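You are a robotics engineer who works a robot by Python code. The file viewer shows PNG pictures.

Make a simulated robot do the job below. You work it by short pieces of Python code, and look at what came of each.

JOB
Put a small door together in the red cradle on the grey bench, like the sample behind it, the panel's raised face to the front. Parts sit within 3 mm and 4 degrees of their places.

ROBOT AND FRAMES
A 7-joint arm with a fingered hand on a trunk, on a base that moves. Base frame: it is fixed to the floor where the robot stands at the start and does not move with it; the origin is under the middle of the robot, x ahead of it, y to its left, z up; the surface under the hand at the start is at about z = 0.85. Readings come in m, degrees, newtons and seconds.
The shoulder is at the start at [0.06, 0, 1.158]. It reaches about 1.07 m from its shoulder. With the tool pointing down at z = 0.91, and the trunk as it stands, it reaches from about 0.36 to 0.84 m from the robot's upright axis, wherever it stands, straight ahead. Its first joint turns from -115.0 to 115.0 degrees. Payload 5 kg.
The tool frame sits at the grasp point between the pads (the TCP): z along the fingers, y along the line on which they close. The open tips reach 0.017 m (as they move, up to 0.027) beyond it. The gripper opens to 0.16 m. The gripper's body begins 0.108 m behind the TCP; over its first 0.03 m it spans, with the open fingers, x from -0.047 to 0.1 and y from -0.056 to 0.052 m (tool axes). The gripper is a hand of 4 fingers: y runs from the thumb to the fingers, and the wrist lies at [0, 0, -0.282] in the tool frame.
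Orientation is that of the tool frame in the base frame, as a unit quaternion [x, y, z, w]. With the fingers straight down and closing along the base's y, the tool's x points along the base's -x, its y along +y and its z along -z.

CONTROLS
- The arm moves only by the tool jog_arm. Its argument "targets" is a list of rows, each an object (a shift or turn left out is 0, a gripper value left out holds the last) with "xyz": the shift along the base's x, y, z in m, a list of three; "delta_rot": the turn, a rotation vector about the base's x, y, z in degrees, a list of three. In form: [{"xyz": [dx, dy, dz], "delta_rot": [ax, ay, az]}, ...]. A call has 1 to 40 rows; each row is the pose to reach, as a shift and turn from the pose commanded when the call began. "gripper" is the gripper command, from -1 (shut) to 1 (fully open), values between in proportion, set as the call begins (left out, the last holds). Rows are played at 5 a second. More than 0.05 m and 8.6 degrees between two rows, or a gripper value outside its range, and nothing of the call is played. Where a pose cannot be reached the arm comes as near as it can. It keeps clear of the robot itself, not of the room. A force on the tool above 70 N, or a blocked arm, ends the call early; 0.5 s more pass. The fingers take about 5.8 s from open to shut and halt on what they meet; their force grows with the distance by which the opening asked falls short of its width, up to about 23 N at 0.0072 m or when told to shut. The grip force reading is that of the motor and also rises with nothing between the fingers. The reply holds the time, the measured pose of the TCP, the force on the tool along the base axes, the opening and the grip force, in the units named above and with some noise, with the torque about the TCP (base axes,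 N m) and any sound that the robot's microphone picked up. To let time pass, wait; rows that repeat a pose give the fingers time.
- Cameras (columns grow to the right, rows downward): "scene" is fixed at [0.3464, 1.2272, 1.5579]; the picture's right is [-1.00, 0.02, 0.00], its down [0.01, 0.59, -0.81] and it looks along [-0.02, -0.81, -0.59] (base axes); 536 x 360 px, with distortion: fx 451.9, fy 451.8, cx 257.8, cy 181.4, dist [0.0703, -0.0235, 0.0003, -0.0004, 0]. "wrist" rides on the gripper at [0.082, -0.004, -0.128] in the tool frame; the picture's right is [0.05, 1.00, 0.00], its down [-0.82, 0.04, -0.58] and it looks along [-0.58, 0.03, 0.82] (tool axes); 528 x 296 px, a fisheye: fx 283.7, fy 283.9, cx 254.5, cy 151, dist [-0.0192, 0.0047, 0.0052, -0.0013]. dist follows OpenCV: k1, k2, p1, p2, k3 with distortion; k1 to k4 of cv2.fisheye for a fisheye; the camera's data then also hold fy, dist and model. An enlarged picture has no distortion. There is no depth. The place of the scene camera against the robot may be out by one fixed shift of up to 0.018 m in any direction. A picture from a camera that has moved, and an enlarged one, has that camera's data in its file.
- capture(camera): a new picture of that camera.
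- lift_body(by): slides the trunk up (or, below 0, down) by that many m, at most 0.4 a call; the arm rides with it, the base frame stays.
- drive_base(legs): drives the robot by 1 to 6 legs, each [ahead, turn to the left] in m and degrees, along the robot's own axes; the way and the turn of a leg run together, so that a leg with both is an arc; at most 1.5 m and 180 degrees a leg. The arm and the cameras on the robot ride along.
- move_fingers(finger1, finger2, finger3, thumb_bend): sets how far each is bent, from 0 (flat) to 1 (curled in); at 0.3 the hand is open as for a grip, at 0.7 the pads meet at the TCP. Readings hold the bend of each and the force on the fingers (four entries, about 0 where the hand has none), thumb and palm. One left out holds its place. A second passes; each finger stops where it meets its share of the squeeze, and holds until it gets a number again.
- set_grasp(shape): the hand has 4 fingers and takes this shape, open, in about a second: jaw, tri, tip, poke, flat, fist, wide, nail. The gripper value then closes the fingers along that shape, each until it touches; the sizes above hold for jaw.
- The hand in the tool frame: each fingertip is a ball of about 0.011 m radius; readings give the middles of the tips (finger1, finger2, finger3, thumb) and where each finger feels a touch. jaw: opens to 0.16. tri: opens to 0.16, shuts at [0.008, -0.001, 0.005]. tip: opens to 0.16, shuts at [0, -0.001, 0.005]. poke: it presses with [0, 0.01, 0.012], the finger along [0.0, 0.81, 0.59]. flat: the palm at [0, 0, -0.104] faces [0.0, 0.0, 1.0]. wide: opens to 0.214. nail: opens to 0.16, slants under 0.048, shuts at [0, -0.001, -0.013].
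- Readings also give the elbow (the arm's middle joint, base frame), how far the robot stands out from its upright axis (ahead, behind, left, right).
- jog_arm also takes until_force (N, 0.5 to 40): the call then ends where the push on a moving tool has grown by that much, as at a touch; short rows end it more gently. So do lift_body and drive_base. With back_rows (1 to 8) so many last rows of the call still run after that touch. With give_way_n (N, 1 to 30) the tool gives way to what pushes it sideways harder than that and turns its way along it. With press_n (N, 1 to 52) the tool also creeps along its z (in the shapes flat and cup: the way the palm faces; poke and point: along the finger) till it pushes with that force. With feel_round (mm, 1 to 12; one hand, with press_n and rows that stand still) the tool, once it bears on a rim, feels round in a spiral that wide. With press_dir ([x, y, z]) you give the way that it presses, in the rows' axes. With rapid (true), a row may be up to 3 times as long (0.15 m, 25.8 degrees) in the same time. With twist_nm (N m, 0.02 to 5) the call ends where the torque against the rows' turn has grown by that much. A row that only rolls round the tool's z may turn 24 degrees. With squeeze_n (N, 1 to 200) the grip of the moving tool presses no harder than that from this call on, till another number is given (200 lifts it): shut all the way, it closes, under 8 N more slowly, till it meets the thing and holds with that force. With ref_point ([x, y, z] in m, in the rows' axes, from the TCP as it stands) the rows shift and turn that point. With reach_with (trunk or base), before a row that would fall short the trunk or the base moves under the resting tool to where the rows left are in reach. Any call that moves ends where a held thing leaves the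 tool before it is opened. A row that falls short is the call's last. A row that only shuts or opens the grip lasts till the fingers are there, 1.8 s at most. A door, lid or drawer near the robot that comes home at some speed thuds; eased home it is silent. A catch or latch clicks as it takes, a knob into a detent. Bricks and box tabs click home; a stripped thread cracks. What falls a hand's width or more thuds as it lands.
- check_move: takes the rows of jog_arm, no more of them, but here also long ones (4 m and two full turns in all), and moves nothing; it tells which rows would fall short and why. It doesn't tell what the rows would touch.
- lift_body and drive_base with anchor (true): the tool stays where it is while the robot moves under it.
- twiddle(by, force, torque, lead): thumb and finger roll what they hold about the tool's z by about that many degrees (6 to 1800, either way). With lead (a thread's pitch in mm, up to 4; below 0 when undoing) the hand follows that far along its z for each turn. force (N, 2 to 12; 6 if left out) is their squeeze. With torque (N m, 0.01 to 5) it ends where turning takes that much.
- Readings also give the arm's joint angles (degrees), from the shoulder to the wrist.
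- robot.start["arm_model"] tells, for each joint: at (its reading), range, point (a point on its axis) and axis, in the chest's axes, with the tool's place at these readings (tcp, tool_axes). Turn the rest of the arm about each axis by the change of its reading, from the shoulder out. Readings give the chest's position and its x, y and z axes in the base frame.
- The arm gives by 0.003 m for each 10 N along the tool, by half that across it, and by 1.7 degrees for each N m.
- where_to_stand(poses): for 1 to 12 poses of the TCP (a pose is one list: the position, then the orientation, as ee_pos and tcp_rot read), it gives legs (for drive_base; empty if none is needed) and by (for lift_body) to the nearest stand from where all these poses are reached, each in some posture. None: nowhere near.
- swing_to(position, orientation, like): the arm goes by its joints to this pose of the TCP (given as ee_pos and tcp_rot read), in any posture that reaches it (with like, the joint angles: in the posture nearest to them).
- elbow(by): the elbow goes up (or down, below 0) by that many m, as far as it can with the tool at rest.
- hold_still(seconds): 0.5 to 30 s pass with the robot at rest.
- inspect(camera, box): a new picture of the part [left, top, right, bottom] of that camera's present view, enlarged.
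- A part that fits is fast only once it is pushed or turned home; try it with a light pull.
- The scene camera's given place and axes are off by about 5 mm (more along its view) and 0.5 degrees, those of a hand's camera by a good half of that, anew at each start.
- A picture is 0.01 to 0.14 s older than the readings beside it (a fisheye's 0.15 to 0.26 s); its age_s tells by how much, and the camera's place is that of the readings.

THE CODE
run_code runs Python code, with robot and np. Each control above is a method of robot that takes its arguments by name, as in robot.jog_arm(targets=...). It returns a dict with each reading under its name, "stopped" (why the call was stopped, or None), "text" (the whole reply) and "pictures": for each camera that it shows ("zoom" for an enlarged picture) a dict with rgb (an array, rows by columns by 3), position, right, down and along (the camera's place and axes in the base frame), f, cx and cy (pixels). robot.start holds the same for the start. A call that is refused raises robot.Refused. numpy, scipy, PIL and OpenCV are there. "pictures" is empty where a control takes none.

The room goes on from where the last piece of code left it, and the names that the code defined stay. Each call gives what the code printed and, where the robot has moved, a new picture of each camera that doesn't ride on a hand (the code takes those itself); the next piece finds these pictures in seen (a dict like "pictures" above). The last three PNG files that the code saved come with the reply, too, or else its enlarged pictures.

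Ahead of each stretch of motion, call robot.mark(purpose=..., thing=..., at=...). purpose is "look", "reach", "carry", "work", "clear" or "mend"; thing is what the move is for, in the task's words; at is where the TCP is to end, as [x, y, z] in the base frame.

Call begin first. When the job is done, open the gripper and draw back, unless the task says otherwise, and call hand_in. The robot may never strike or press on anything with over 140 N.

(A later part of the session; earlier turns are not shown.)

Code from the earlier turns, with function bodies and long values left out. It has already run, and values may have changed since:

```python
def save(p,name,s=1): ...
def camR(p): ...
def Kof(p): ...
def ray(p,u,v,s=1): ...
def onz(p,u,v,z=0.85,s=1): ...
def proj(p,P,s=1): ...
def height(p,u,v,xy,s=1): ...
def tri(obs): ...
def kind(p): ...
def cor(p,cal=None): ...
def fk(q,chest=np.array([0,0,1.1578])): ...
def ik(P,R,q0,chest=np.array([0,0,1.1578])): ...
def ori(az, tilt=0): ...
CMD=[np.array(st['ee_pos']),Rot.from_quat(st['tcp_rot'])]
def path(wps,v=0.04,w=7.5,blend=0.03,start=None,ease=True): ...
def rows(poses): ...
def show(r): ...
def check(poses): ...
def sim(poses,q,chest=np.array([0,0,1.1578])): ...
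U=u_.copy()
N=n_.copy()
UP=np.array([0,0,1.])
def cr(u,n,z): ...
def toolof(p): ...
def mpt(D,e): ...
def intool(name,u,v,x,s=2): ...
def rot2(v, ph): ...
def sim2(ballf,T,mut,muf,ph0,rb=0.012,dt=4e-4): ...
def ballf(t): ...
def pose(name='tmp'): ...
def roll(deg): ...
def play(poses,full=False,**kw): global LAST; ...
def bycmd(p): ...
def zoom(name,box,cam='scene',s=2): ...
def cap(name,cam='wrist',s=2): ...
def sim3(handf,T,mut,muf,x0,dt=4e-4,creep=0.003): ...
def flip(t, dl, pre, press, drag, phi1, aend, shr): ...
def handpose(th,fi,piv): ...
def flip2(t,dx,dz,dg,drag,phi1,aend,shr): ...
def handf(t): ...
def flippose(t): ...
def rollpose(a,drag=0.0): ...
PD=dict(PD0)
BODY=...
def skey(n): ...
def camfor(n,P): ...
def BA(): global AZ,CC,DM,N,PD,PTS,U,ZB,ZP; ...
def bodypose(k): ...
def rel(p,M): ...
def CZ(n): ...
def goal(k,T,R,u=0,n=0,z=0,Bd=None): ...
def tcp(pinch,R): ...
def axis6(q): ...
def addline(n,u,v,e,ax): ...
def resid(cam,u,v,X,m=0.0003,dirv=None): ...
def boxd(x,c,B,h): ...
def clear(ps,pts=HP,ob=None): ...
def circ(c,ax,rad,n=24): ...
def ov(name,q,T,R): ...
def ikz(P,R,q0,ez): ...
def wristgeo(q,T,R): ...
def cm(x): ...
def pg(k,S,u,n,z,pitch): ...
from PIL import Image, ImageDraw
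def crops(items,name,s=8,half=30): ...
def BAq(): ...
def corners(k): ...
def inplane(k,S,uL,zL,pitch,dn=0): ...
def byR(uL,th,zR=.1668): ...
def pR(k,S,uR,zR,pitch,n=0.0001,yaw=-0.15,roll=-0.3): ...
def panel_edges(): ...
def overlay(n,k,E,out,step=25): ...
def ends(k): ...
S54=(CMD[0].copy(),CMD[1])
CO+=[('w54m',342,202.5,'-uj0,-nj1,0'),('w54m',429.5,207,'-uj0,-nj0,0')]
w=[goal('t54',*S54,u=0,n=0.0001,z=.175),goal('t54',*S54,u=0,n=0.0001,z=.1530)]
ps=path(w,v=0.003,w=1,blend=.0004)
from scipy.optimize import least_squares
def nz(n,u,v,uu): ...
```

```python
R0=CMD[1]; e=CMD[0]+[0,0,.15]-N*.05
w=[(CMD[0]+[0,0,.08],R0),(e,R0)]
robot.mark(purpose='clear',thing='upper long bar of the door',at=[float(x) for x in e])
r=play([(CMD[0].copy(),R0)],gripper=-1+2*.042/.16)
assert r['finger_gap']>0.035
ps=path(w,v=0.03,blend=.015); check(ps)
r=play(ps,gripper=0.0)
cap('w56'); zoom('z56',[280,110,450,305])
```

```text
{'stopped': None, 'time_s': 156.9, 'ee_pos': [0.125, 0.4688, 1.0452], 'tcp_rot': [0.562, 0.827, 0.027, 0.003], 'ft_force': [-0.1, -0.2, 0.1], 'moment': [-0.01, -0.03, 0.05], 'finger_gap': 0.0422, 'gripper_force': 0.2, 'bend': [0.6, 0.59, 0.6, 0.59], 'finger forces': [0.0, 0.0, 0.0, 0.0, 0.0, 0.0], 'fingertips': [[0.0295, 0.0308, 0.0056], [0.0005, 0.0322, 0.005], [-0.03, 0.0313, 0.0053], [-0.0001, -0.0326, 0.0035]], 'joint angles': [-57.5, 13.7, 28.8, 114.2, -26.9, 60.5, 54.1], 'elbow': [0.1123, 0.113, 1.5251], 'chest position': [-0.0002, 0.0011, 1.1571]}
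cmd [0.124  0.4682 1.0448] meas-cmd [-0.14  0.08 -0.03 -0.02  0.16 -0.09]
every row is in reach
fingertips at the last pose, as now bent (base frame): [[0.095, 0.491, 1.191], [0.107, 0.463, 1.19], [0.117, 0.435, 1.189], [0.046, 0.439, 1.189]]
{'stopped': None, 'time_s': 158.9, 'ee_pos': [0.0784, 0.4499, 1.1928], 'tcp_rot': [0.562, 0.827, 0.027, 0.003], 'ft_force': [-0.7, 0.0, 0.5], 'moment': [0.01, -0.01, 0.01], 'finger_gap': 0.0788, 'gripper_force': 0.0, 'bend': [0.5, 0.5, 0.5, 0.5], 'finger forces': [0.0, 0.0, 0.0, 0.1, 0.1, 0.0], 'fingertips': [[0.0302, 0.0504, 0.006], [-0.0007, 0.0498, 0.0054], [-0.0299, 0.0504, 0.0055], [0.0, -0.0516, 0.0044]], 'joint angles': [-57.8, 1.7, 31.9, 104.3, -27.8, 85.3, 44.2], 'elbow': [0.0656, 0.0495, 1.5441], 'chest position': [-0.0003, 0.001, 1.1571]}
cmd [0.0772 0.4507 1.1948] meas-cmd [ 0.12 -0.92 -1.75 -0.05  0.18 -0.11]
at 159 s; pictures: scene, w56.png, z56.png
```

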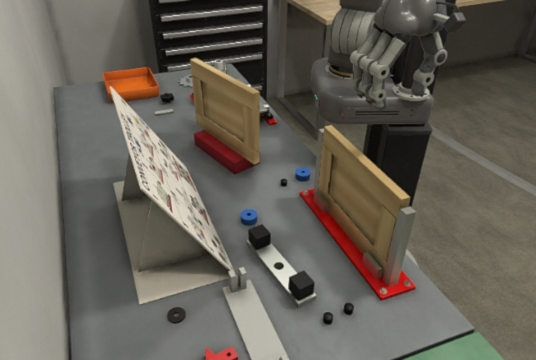

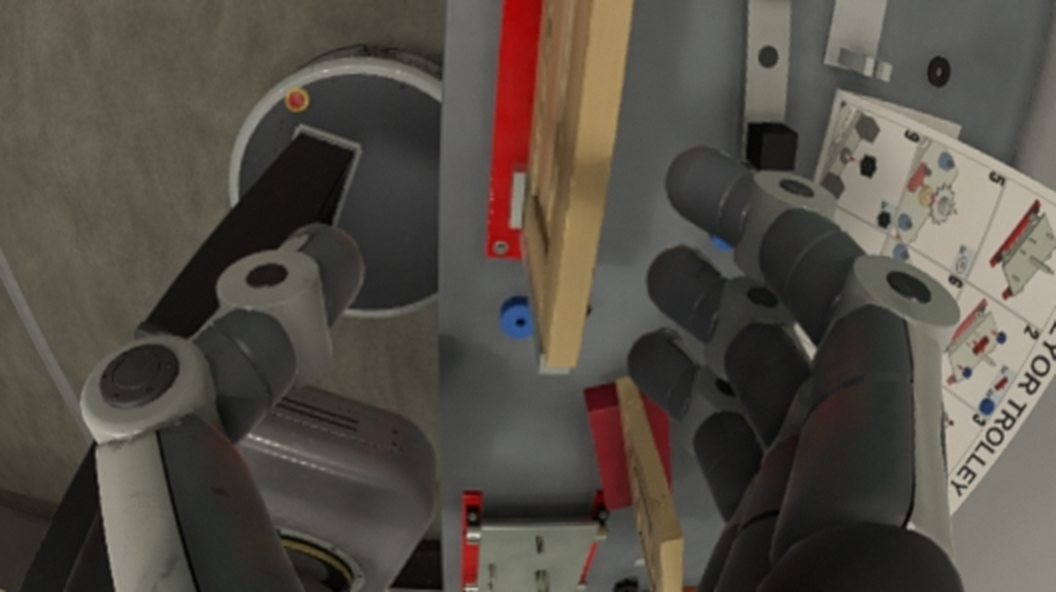

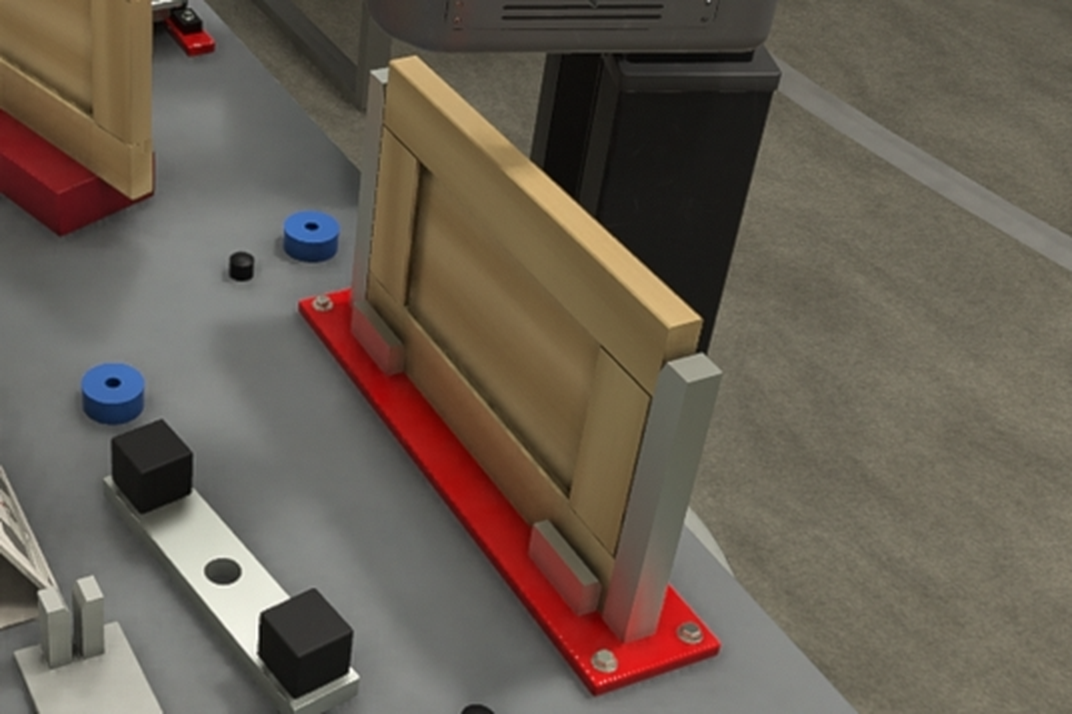

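```python
zoom('z57n',[355,175,445,235]);zoom('z57f',[290,110,380,170])
crops([('z57n',610,280),('z57f',455,200),('z57n',350,360),('z57f',510,520)],'c1.png')
a=robot.start['pictures']['scene']['rgb']; b=robot.capture(camera='scene')['pictures']['scene']['rgb']
Image.fromarray(np.concatenate([a,b],0).astype(np.uint8)).resize((1072,1440),Image.BICUBIC).save('cmp.png')
zoom('w57',[190,0,390,200],'wrist')
```

```text
z57n origin(2x) 550 220 scale 4.0
z57f origin(2x) 394 140 scale 4.0
z57n origin(2x) 290 300 scale 4.0
z57f origin(2x) 450 460 scale 4.0
at 159 s; pictures: c1.png, cmp.png, w57.png
```

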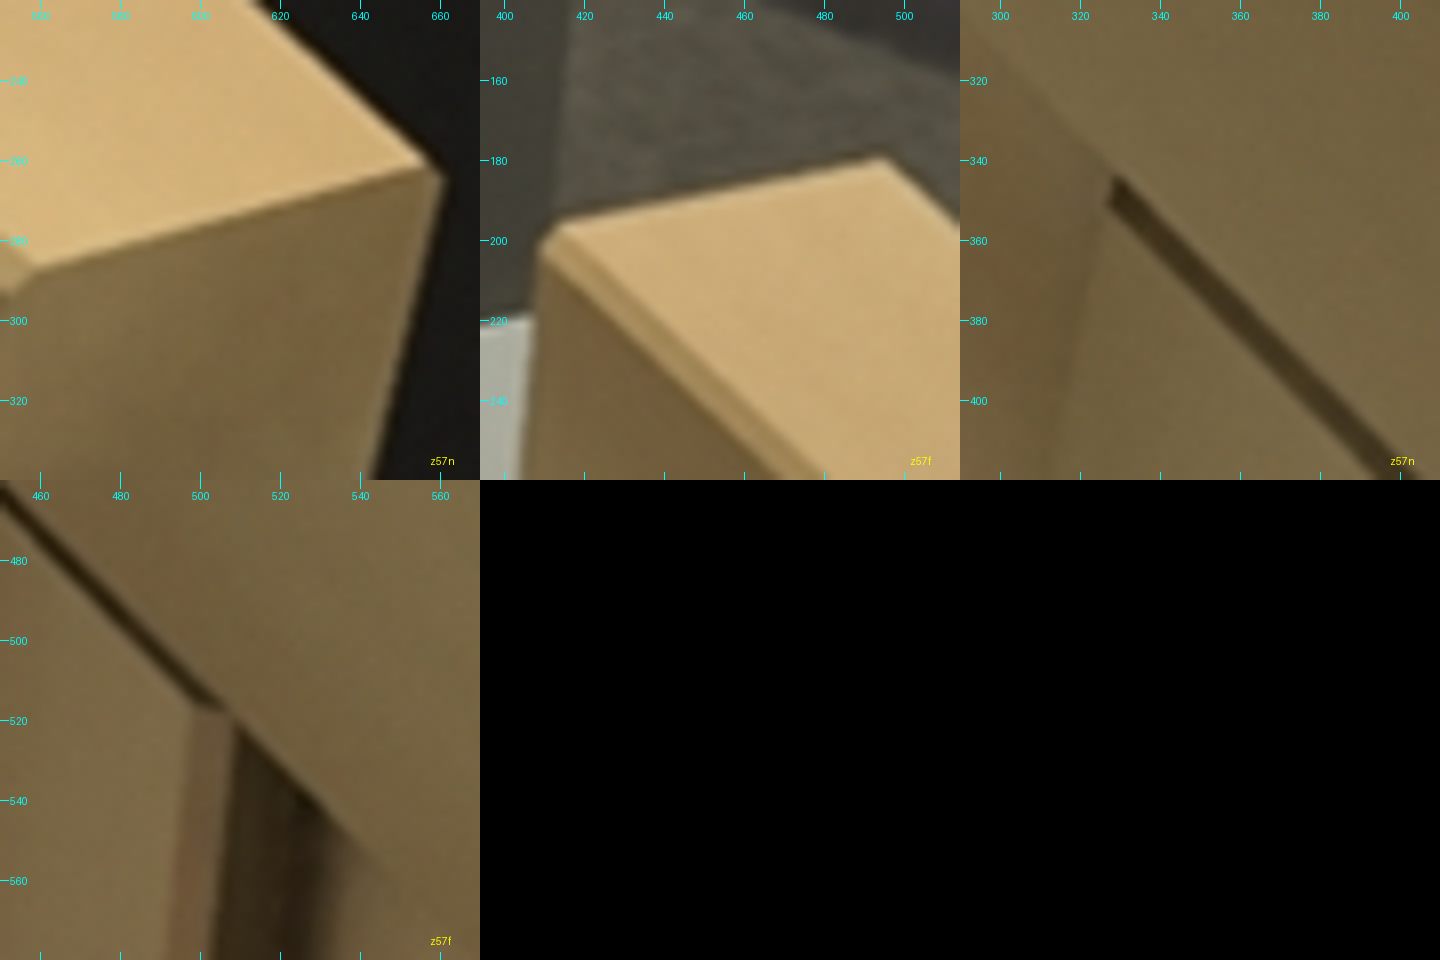

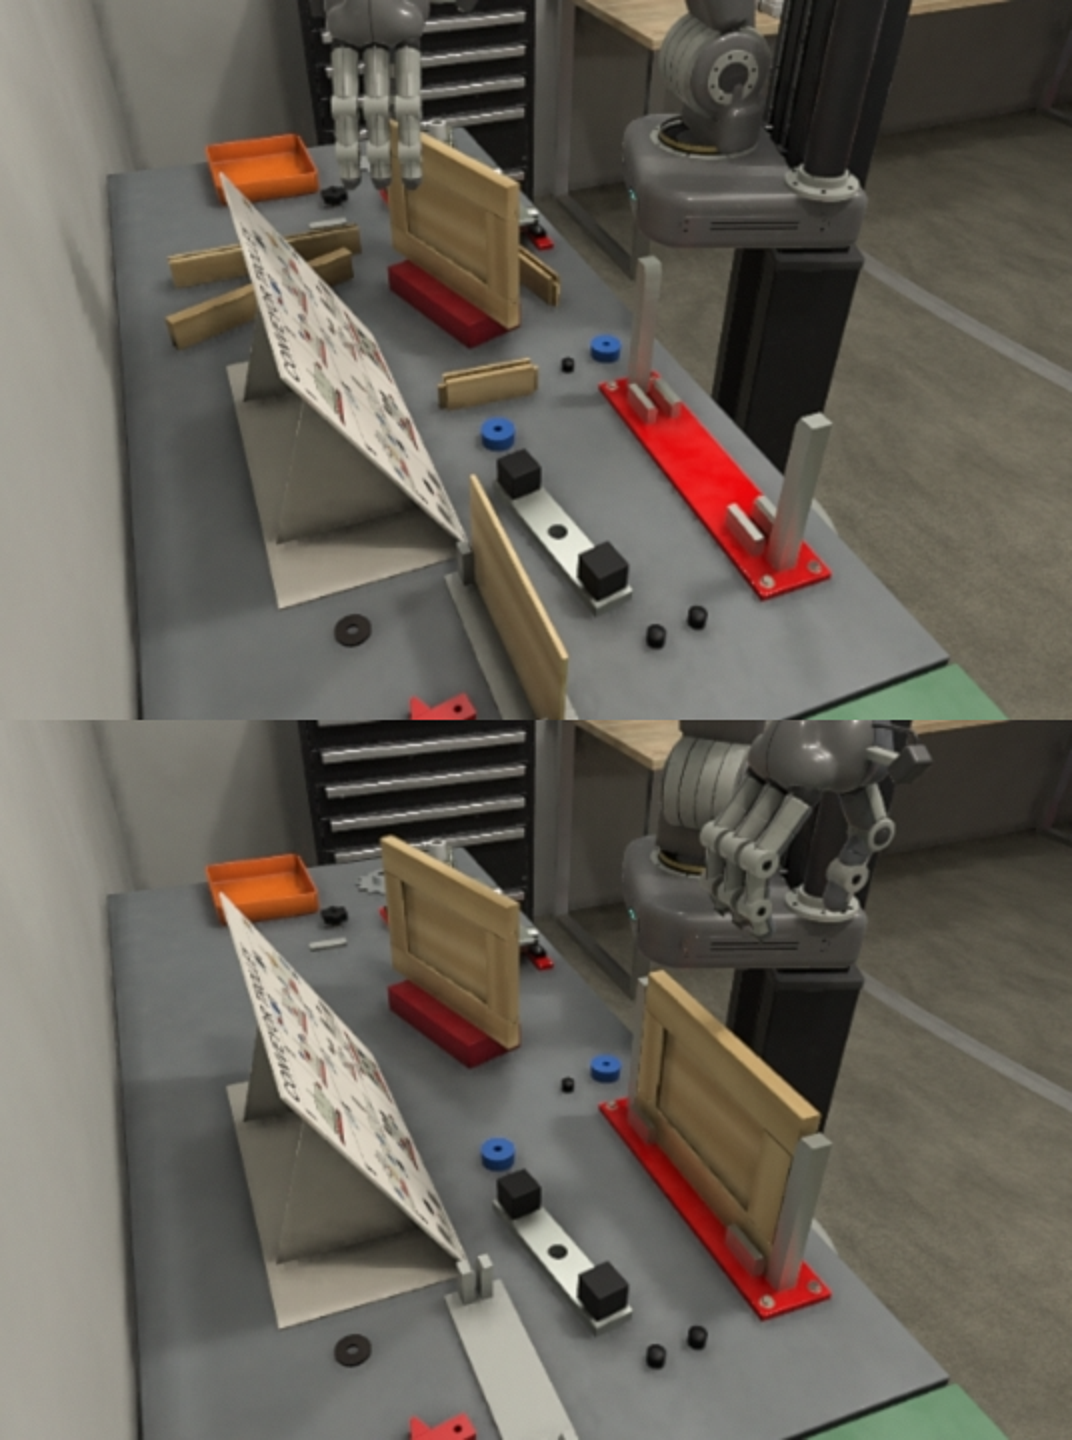

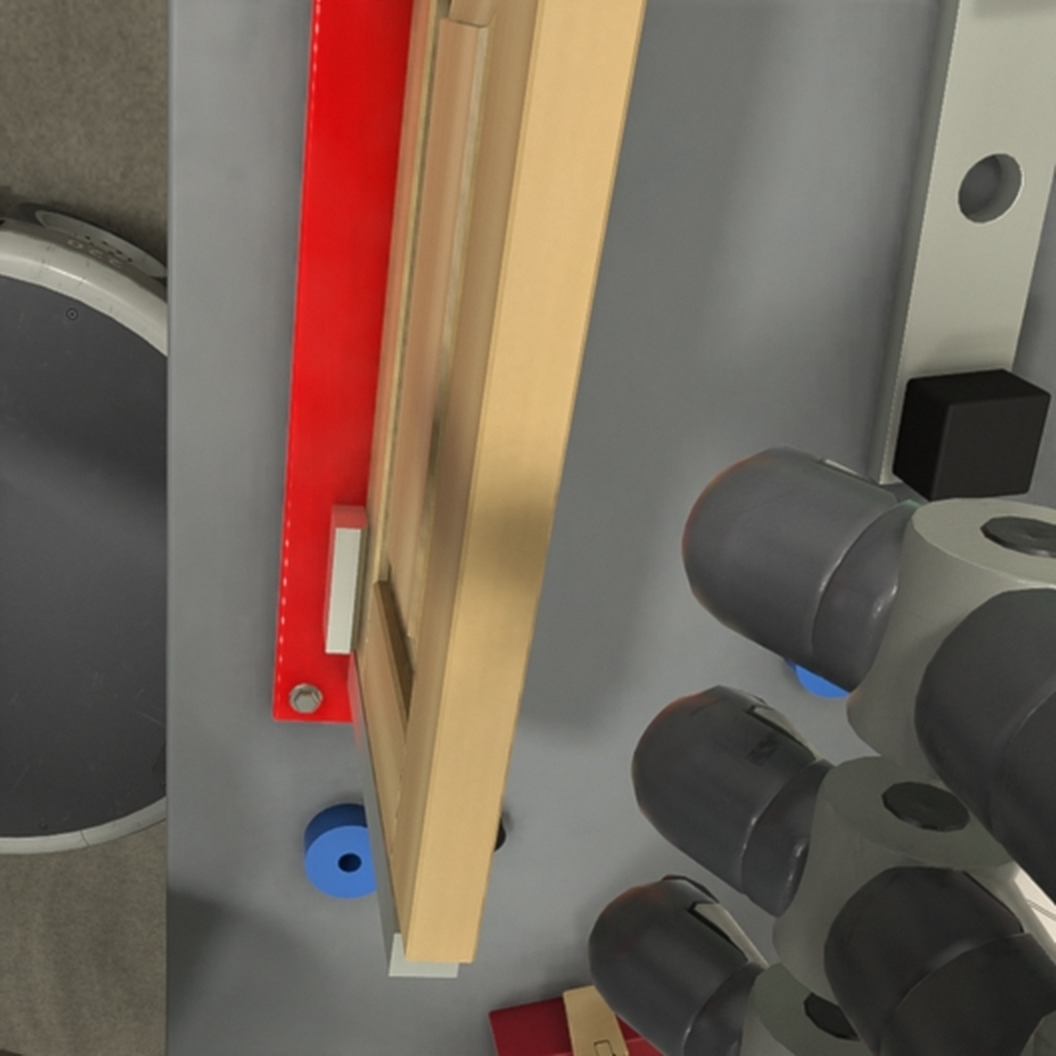

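```python
for n,u,v,uu in [('z57n',559,287.5,.1402),('z57n',657,260.5,.1402),('z57f',414,196,-.1402),('z57f',495,179,-.1402)]: print(n,nz(n,u,v,uu))
print('L bar inner corner',cm(onz(CZ('z57n'),326,351,ZP+.1553,2)),'R bar inner corner',cm(onz(CZ('z57f'),498,516,ZP+.1553,2)),'nominal u',(PD['Lh']-PD['W']+PD['c'])*1000)
```

```text
z57n [  8.21 200.31]
z57n [ -8.96 200.44]
z57f [  8.53 200.18]
z57f [ -8.51 200.34]
L bar inner corner [ 95.2   9.7 155.3] R bar inner corner [-97.4   9.7 155.3] nominal u 96.55598654685646
at 159 s; pictures: none, as the robot has not moved
```

Request:
hand_in()

```text
Handed in.
```

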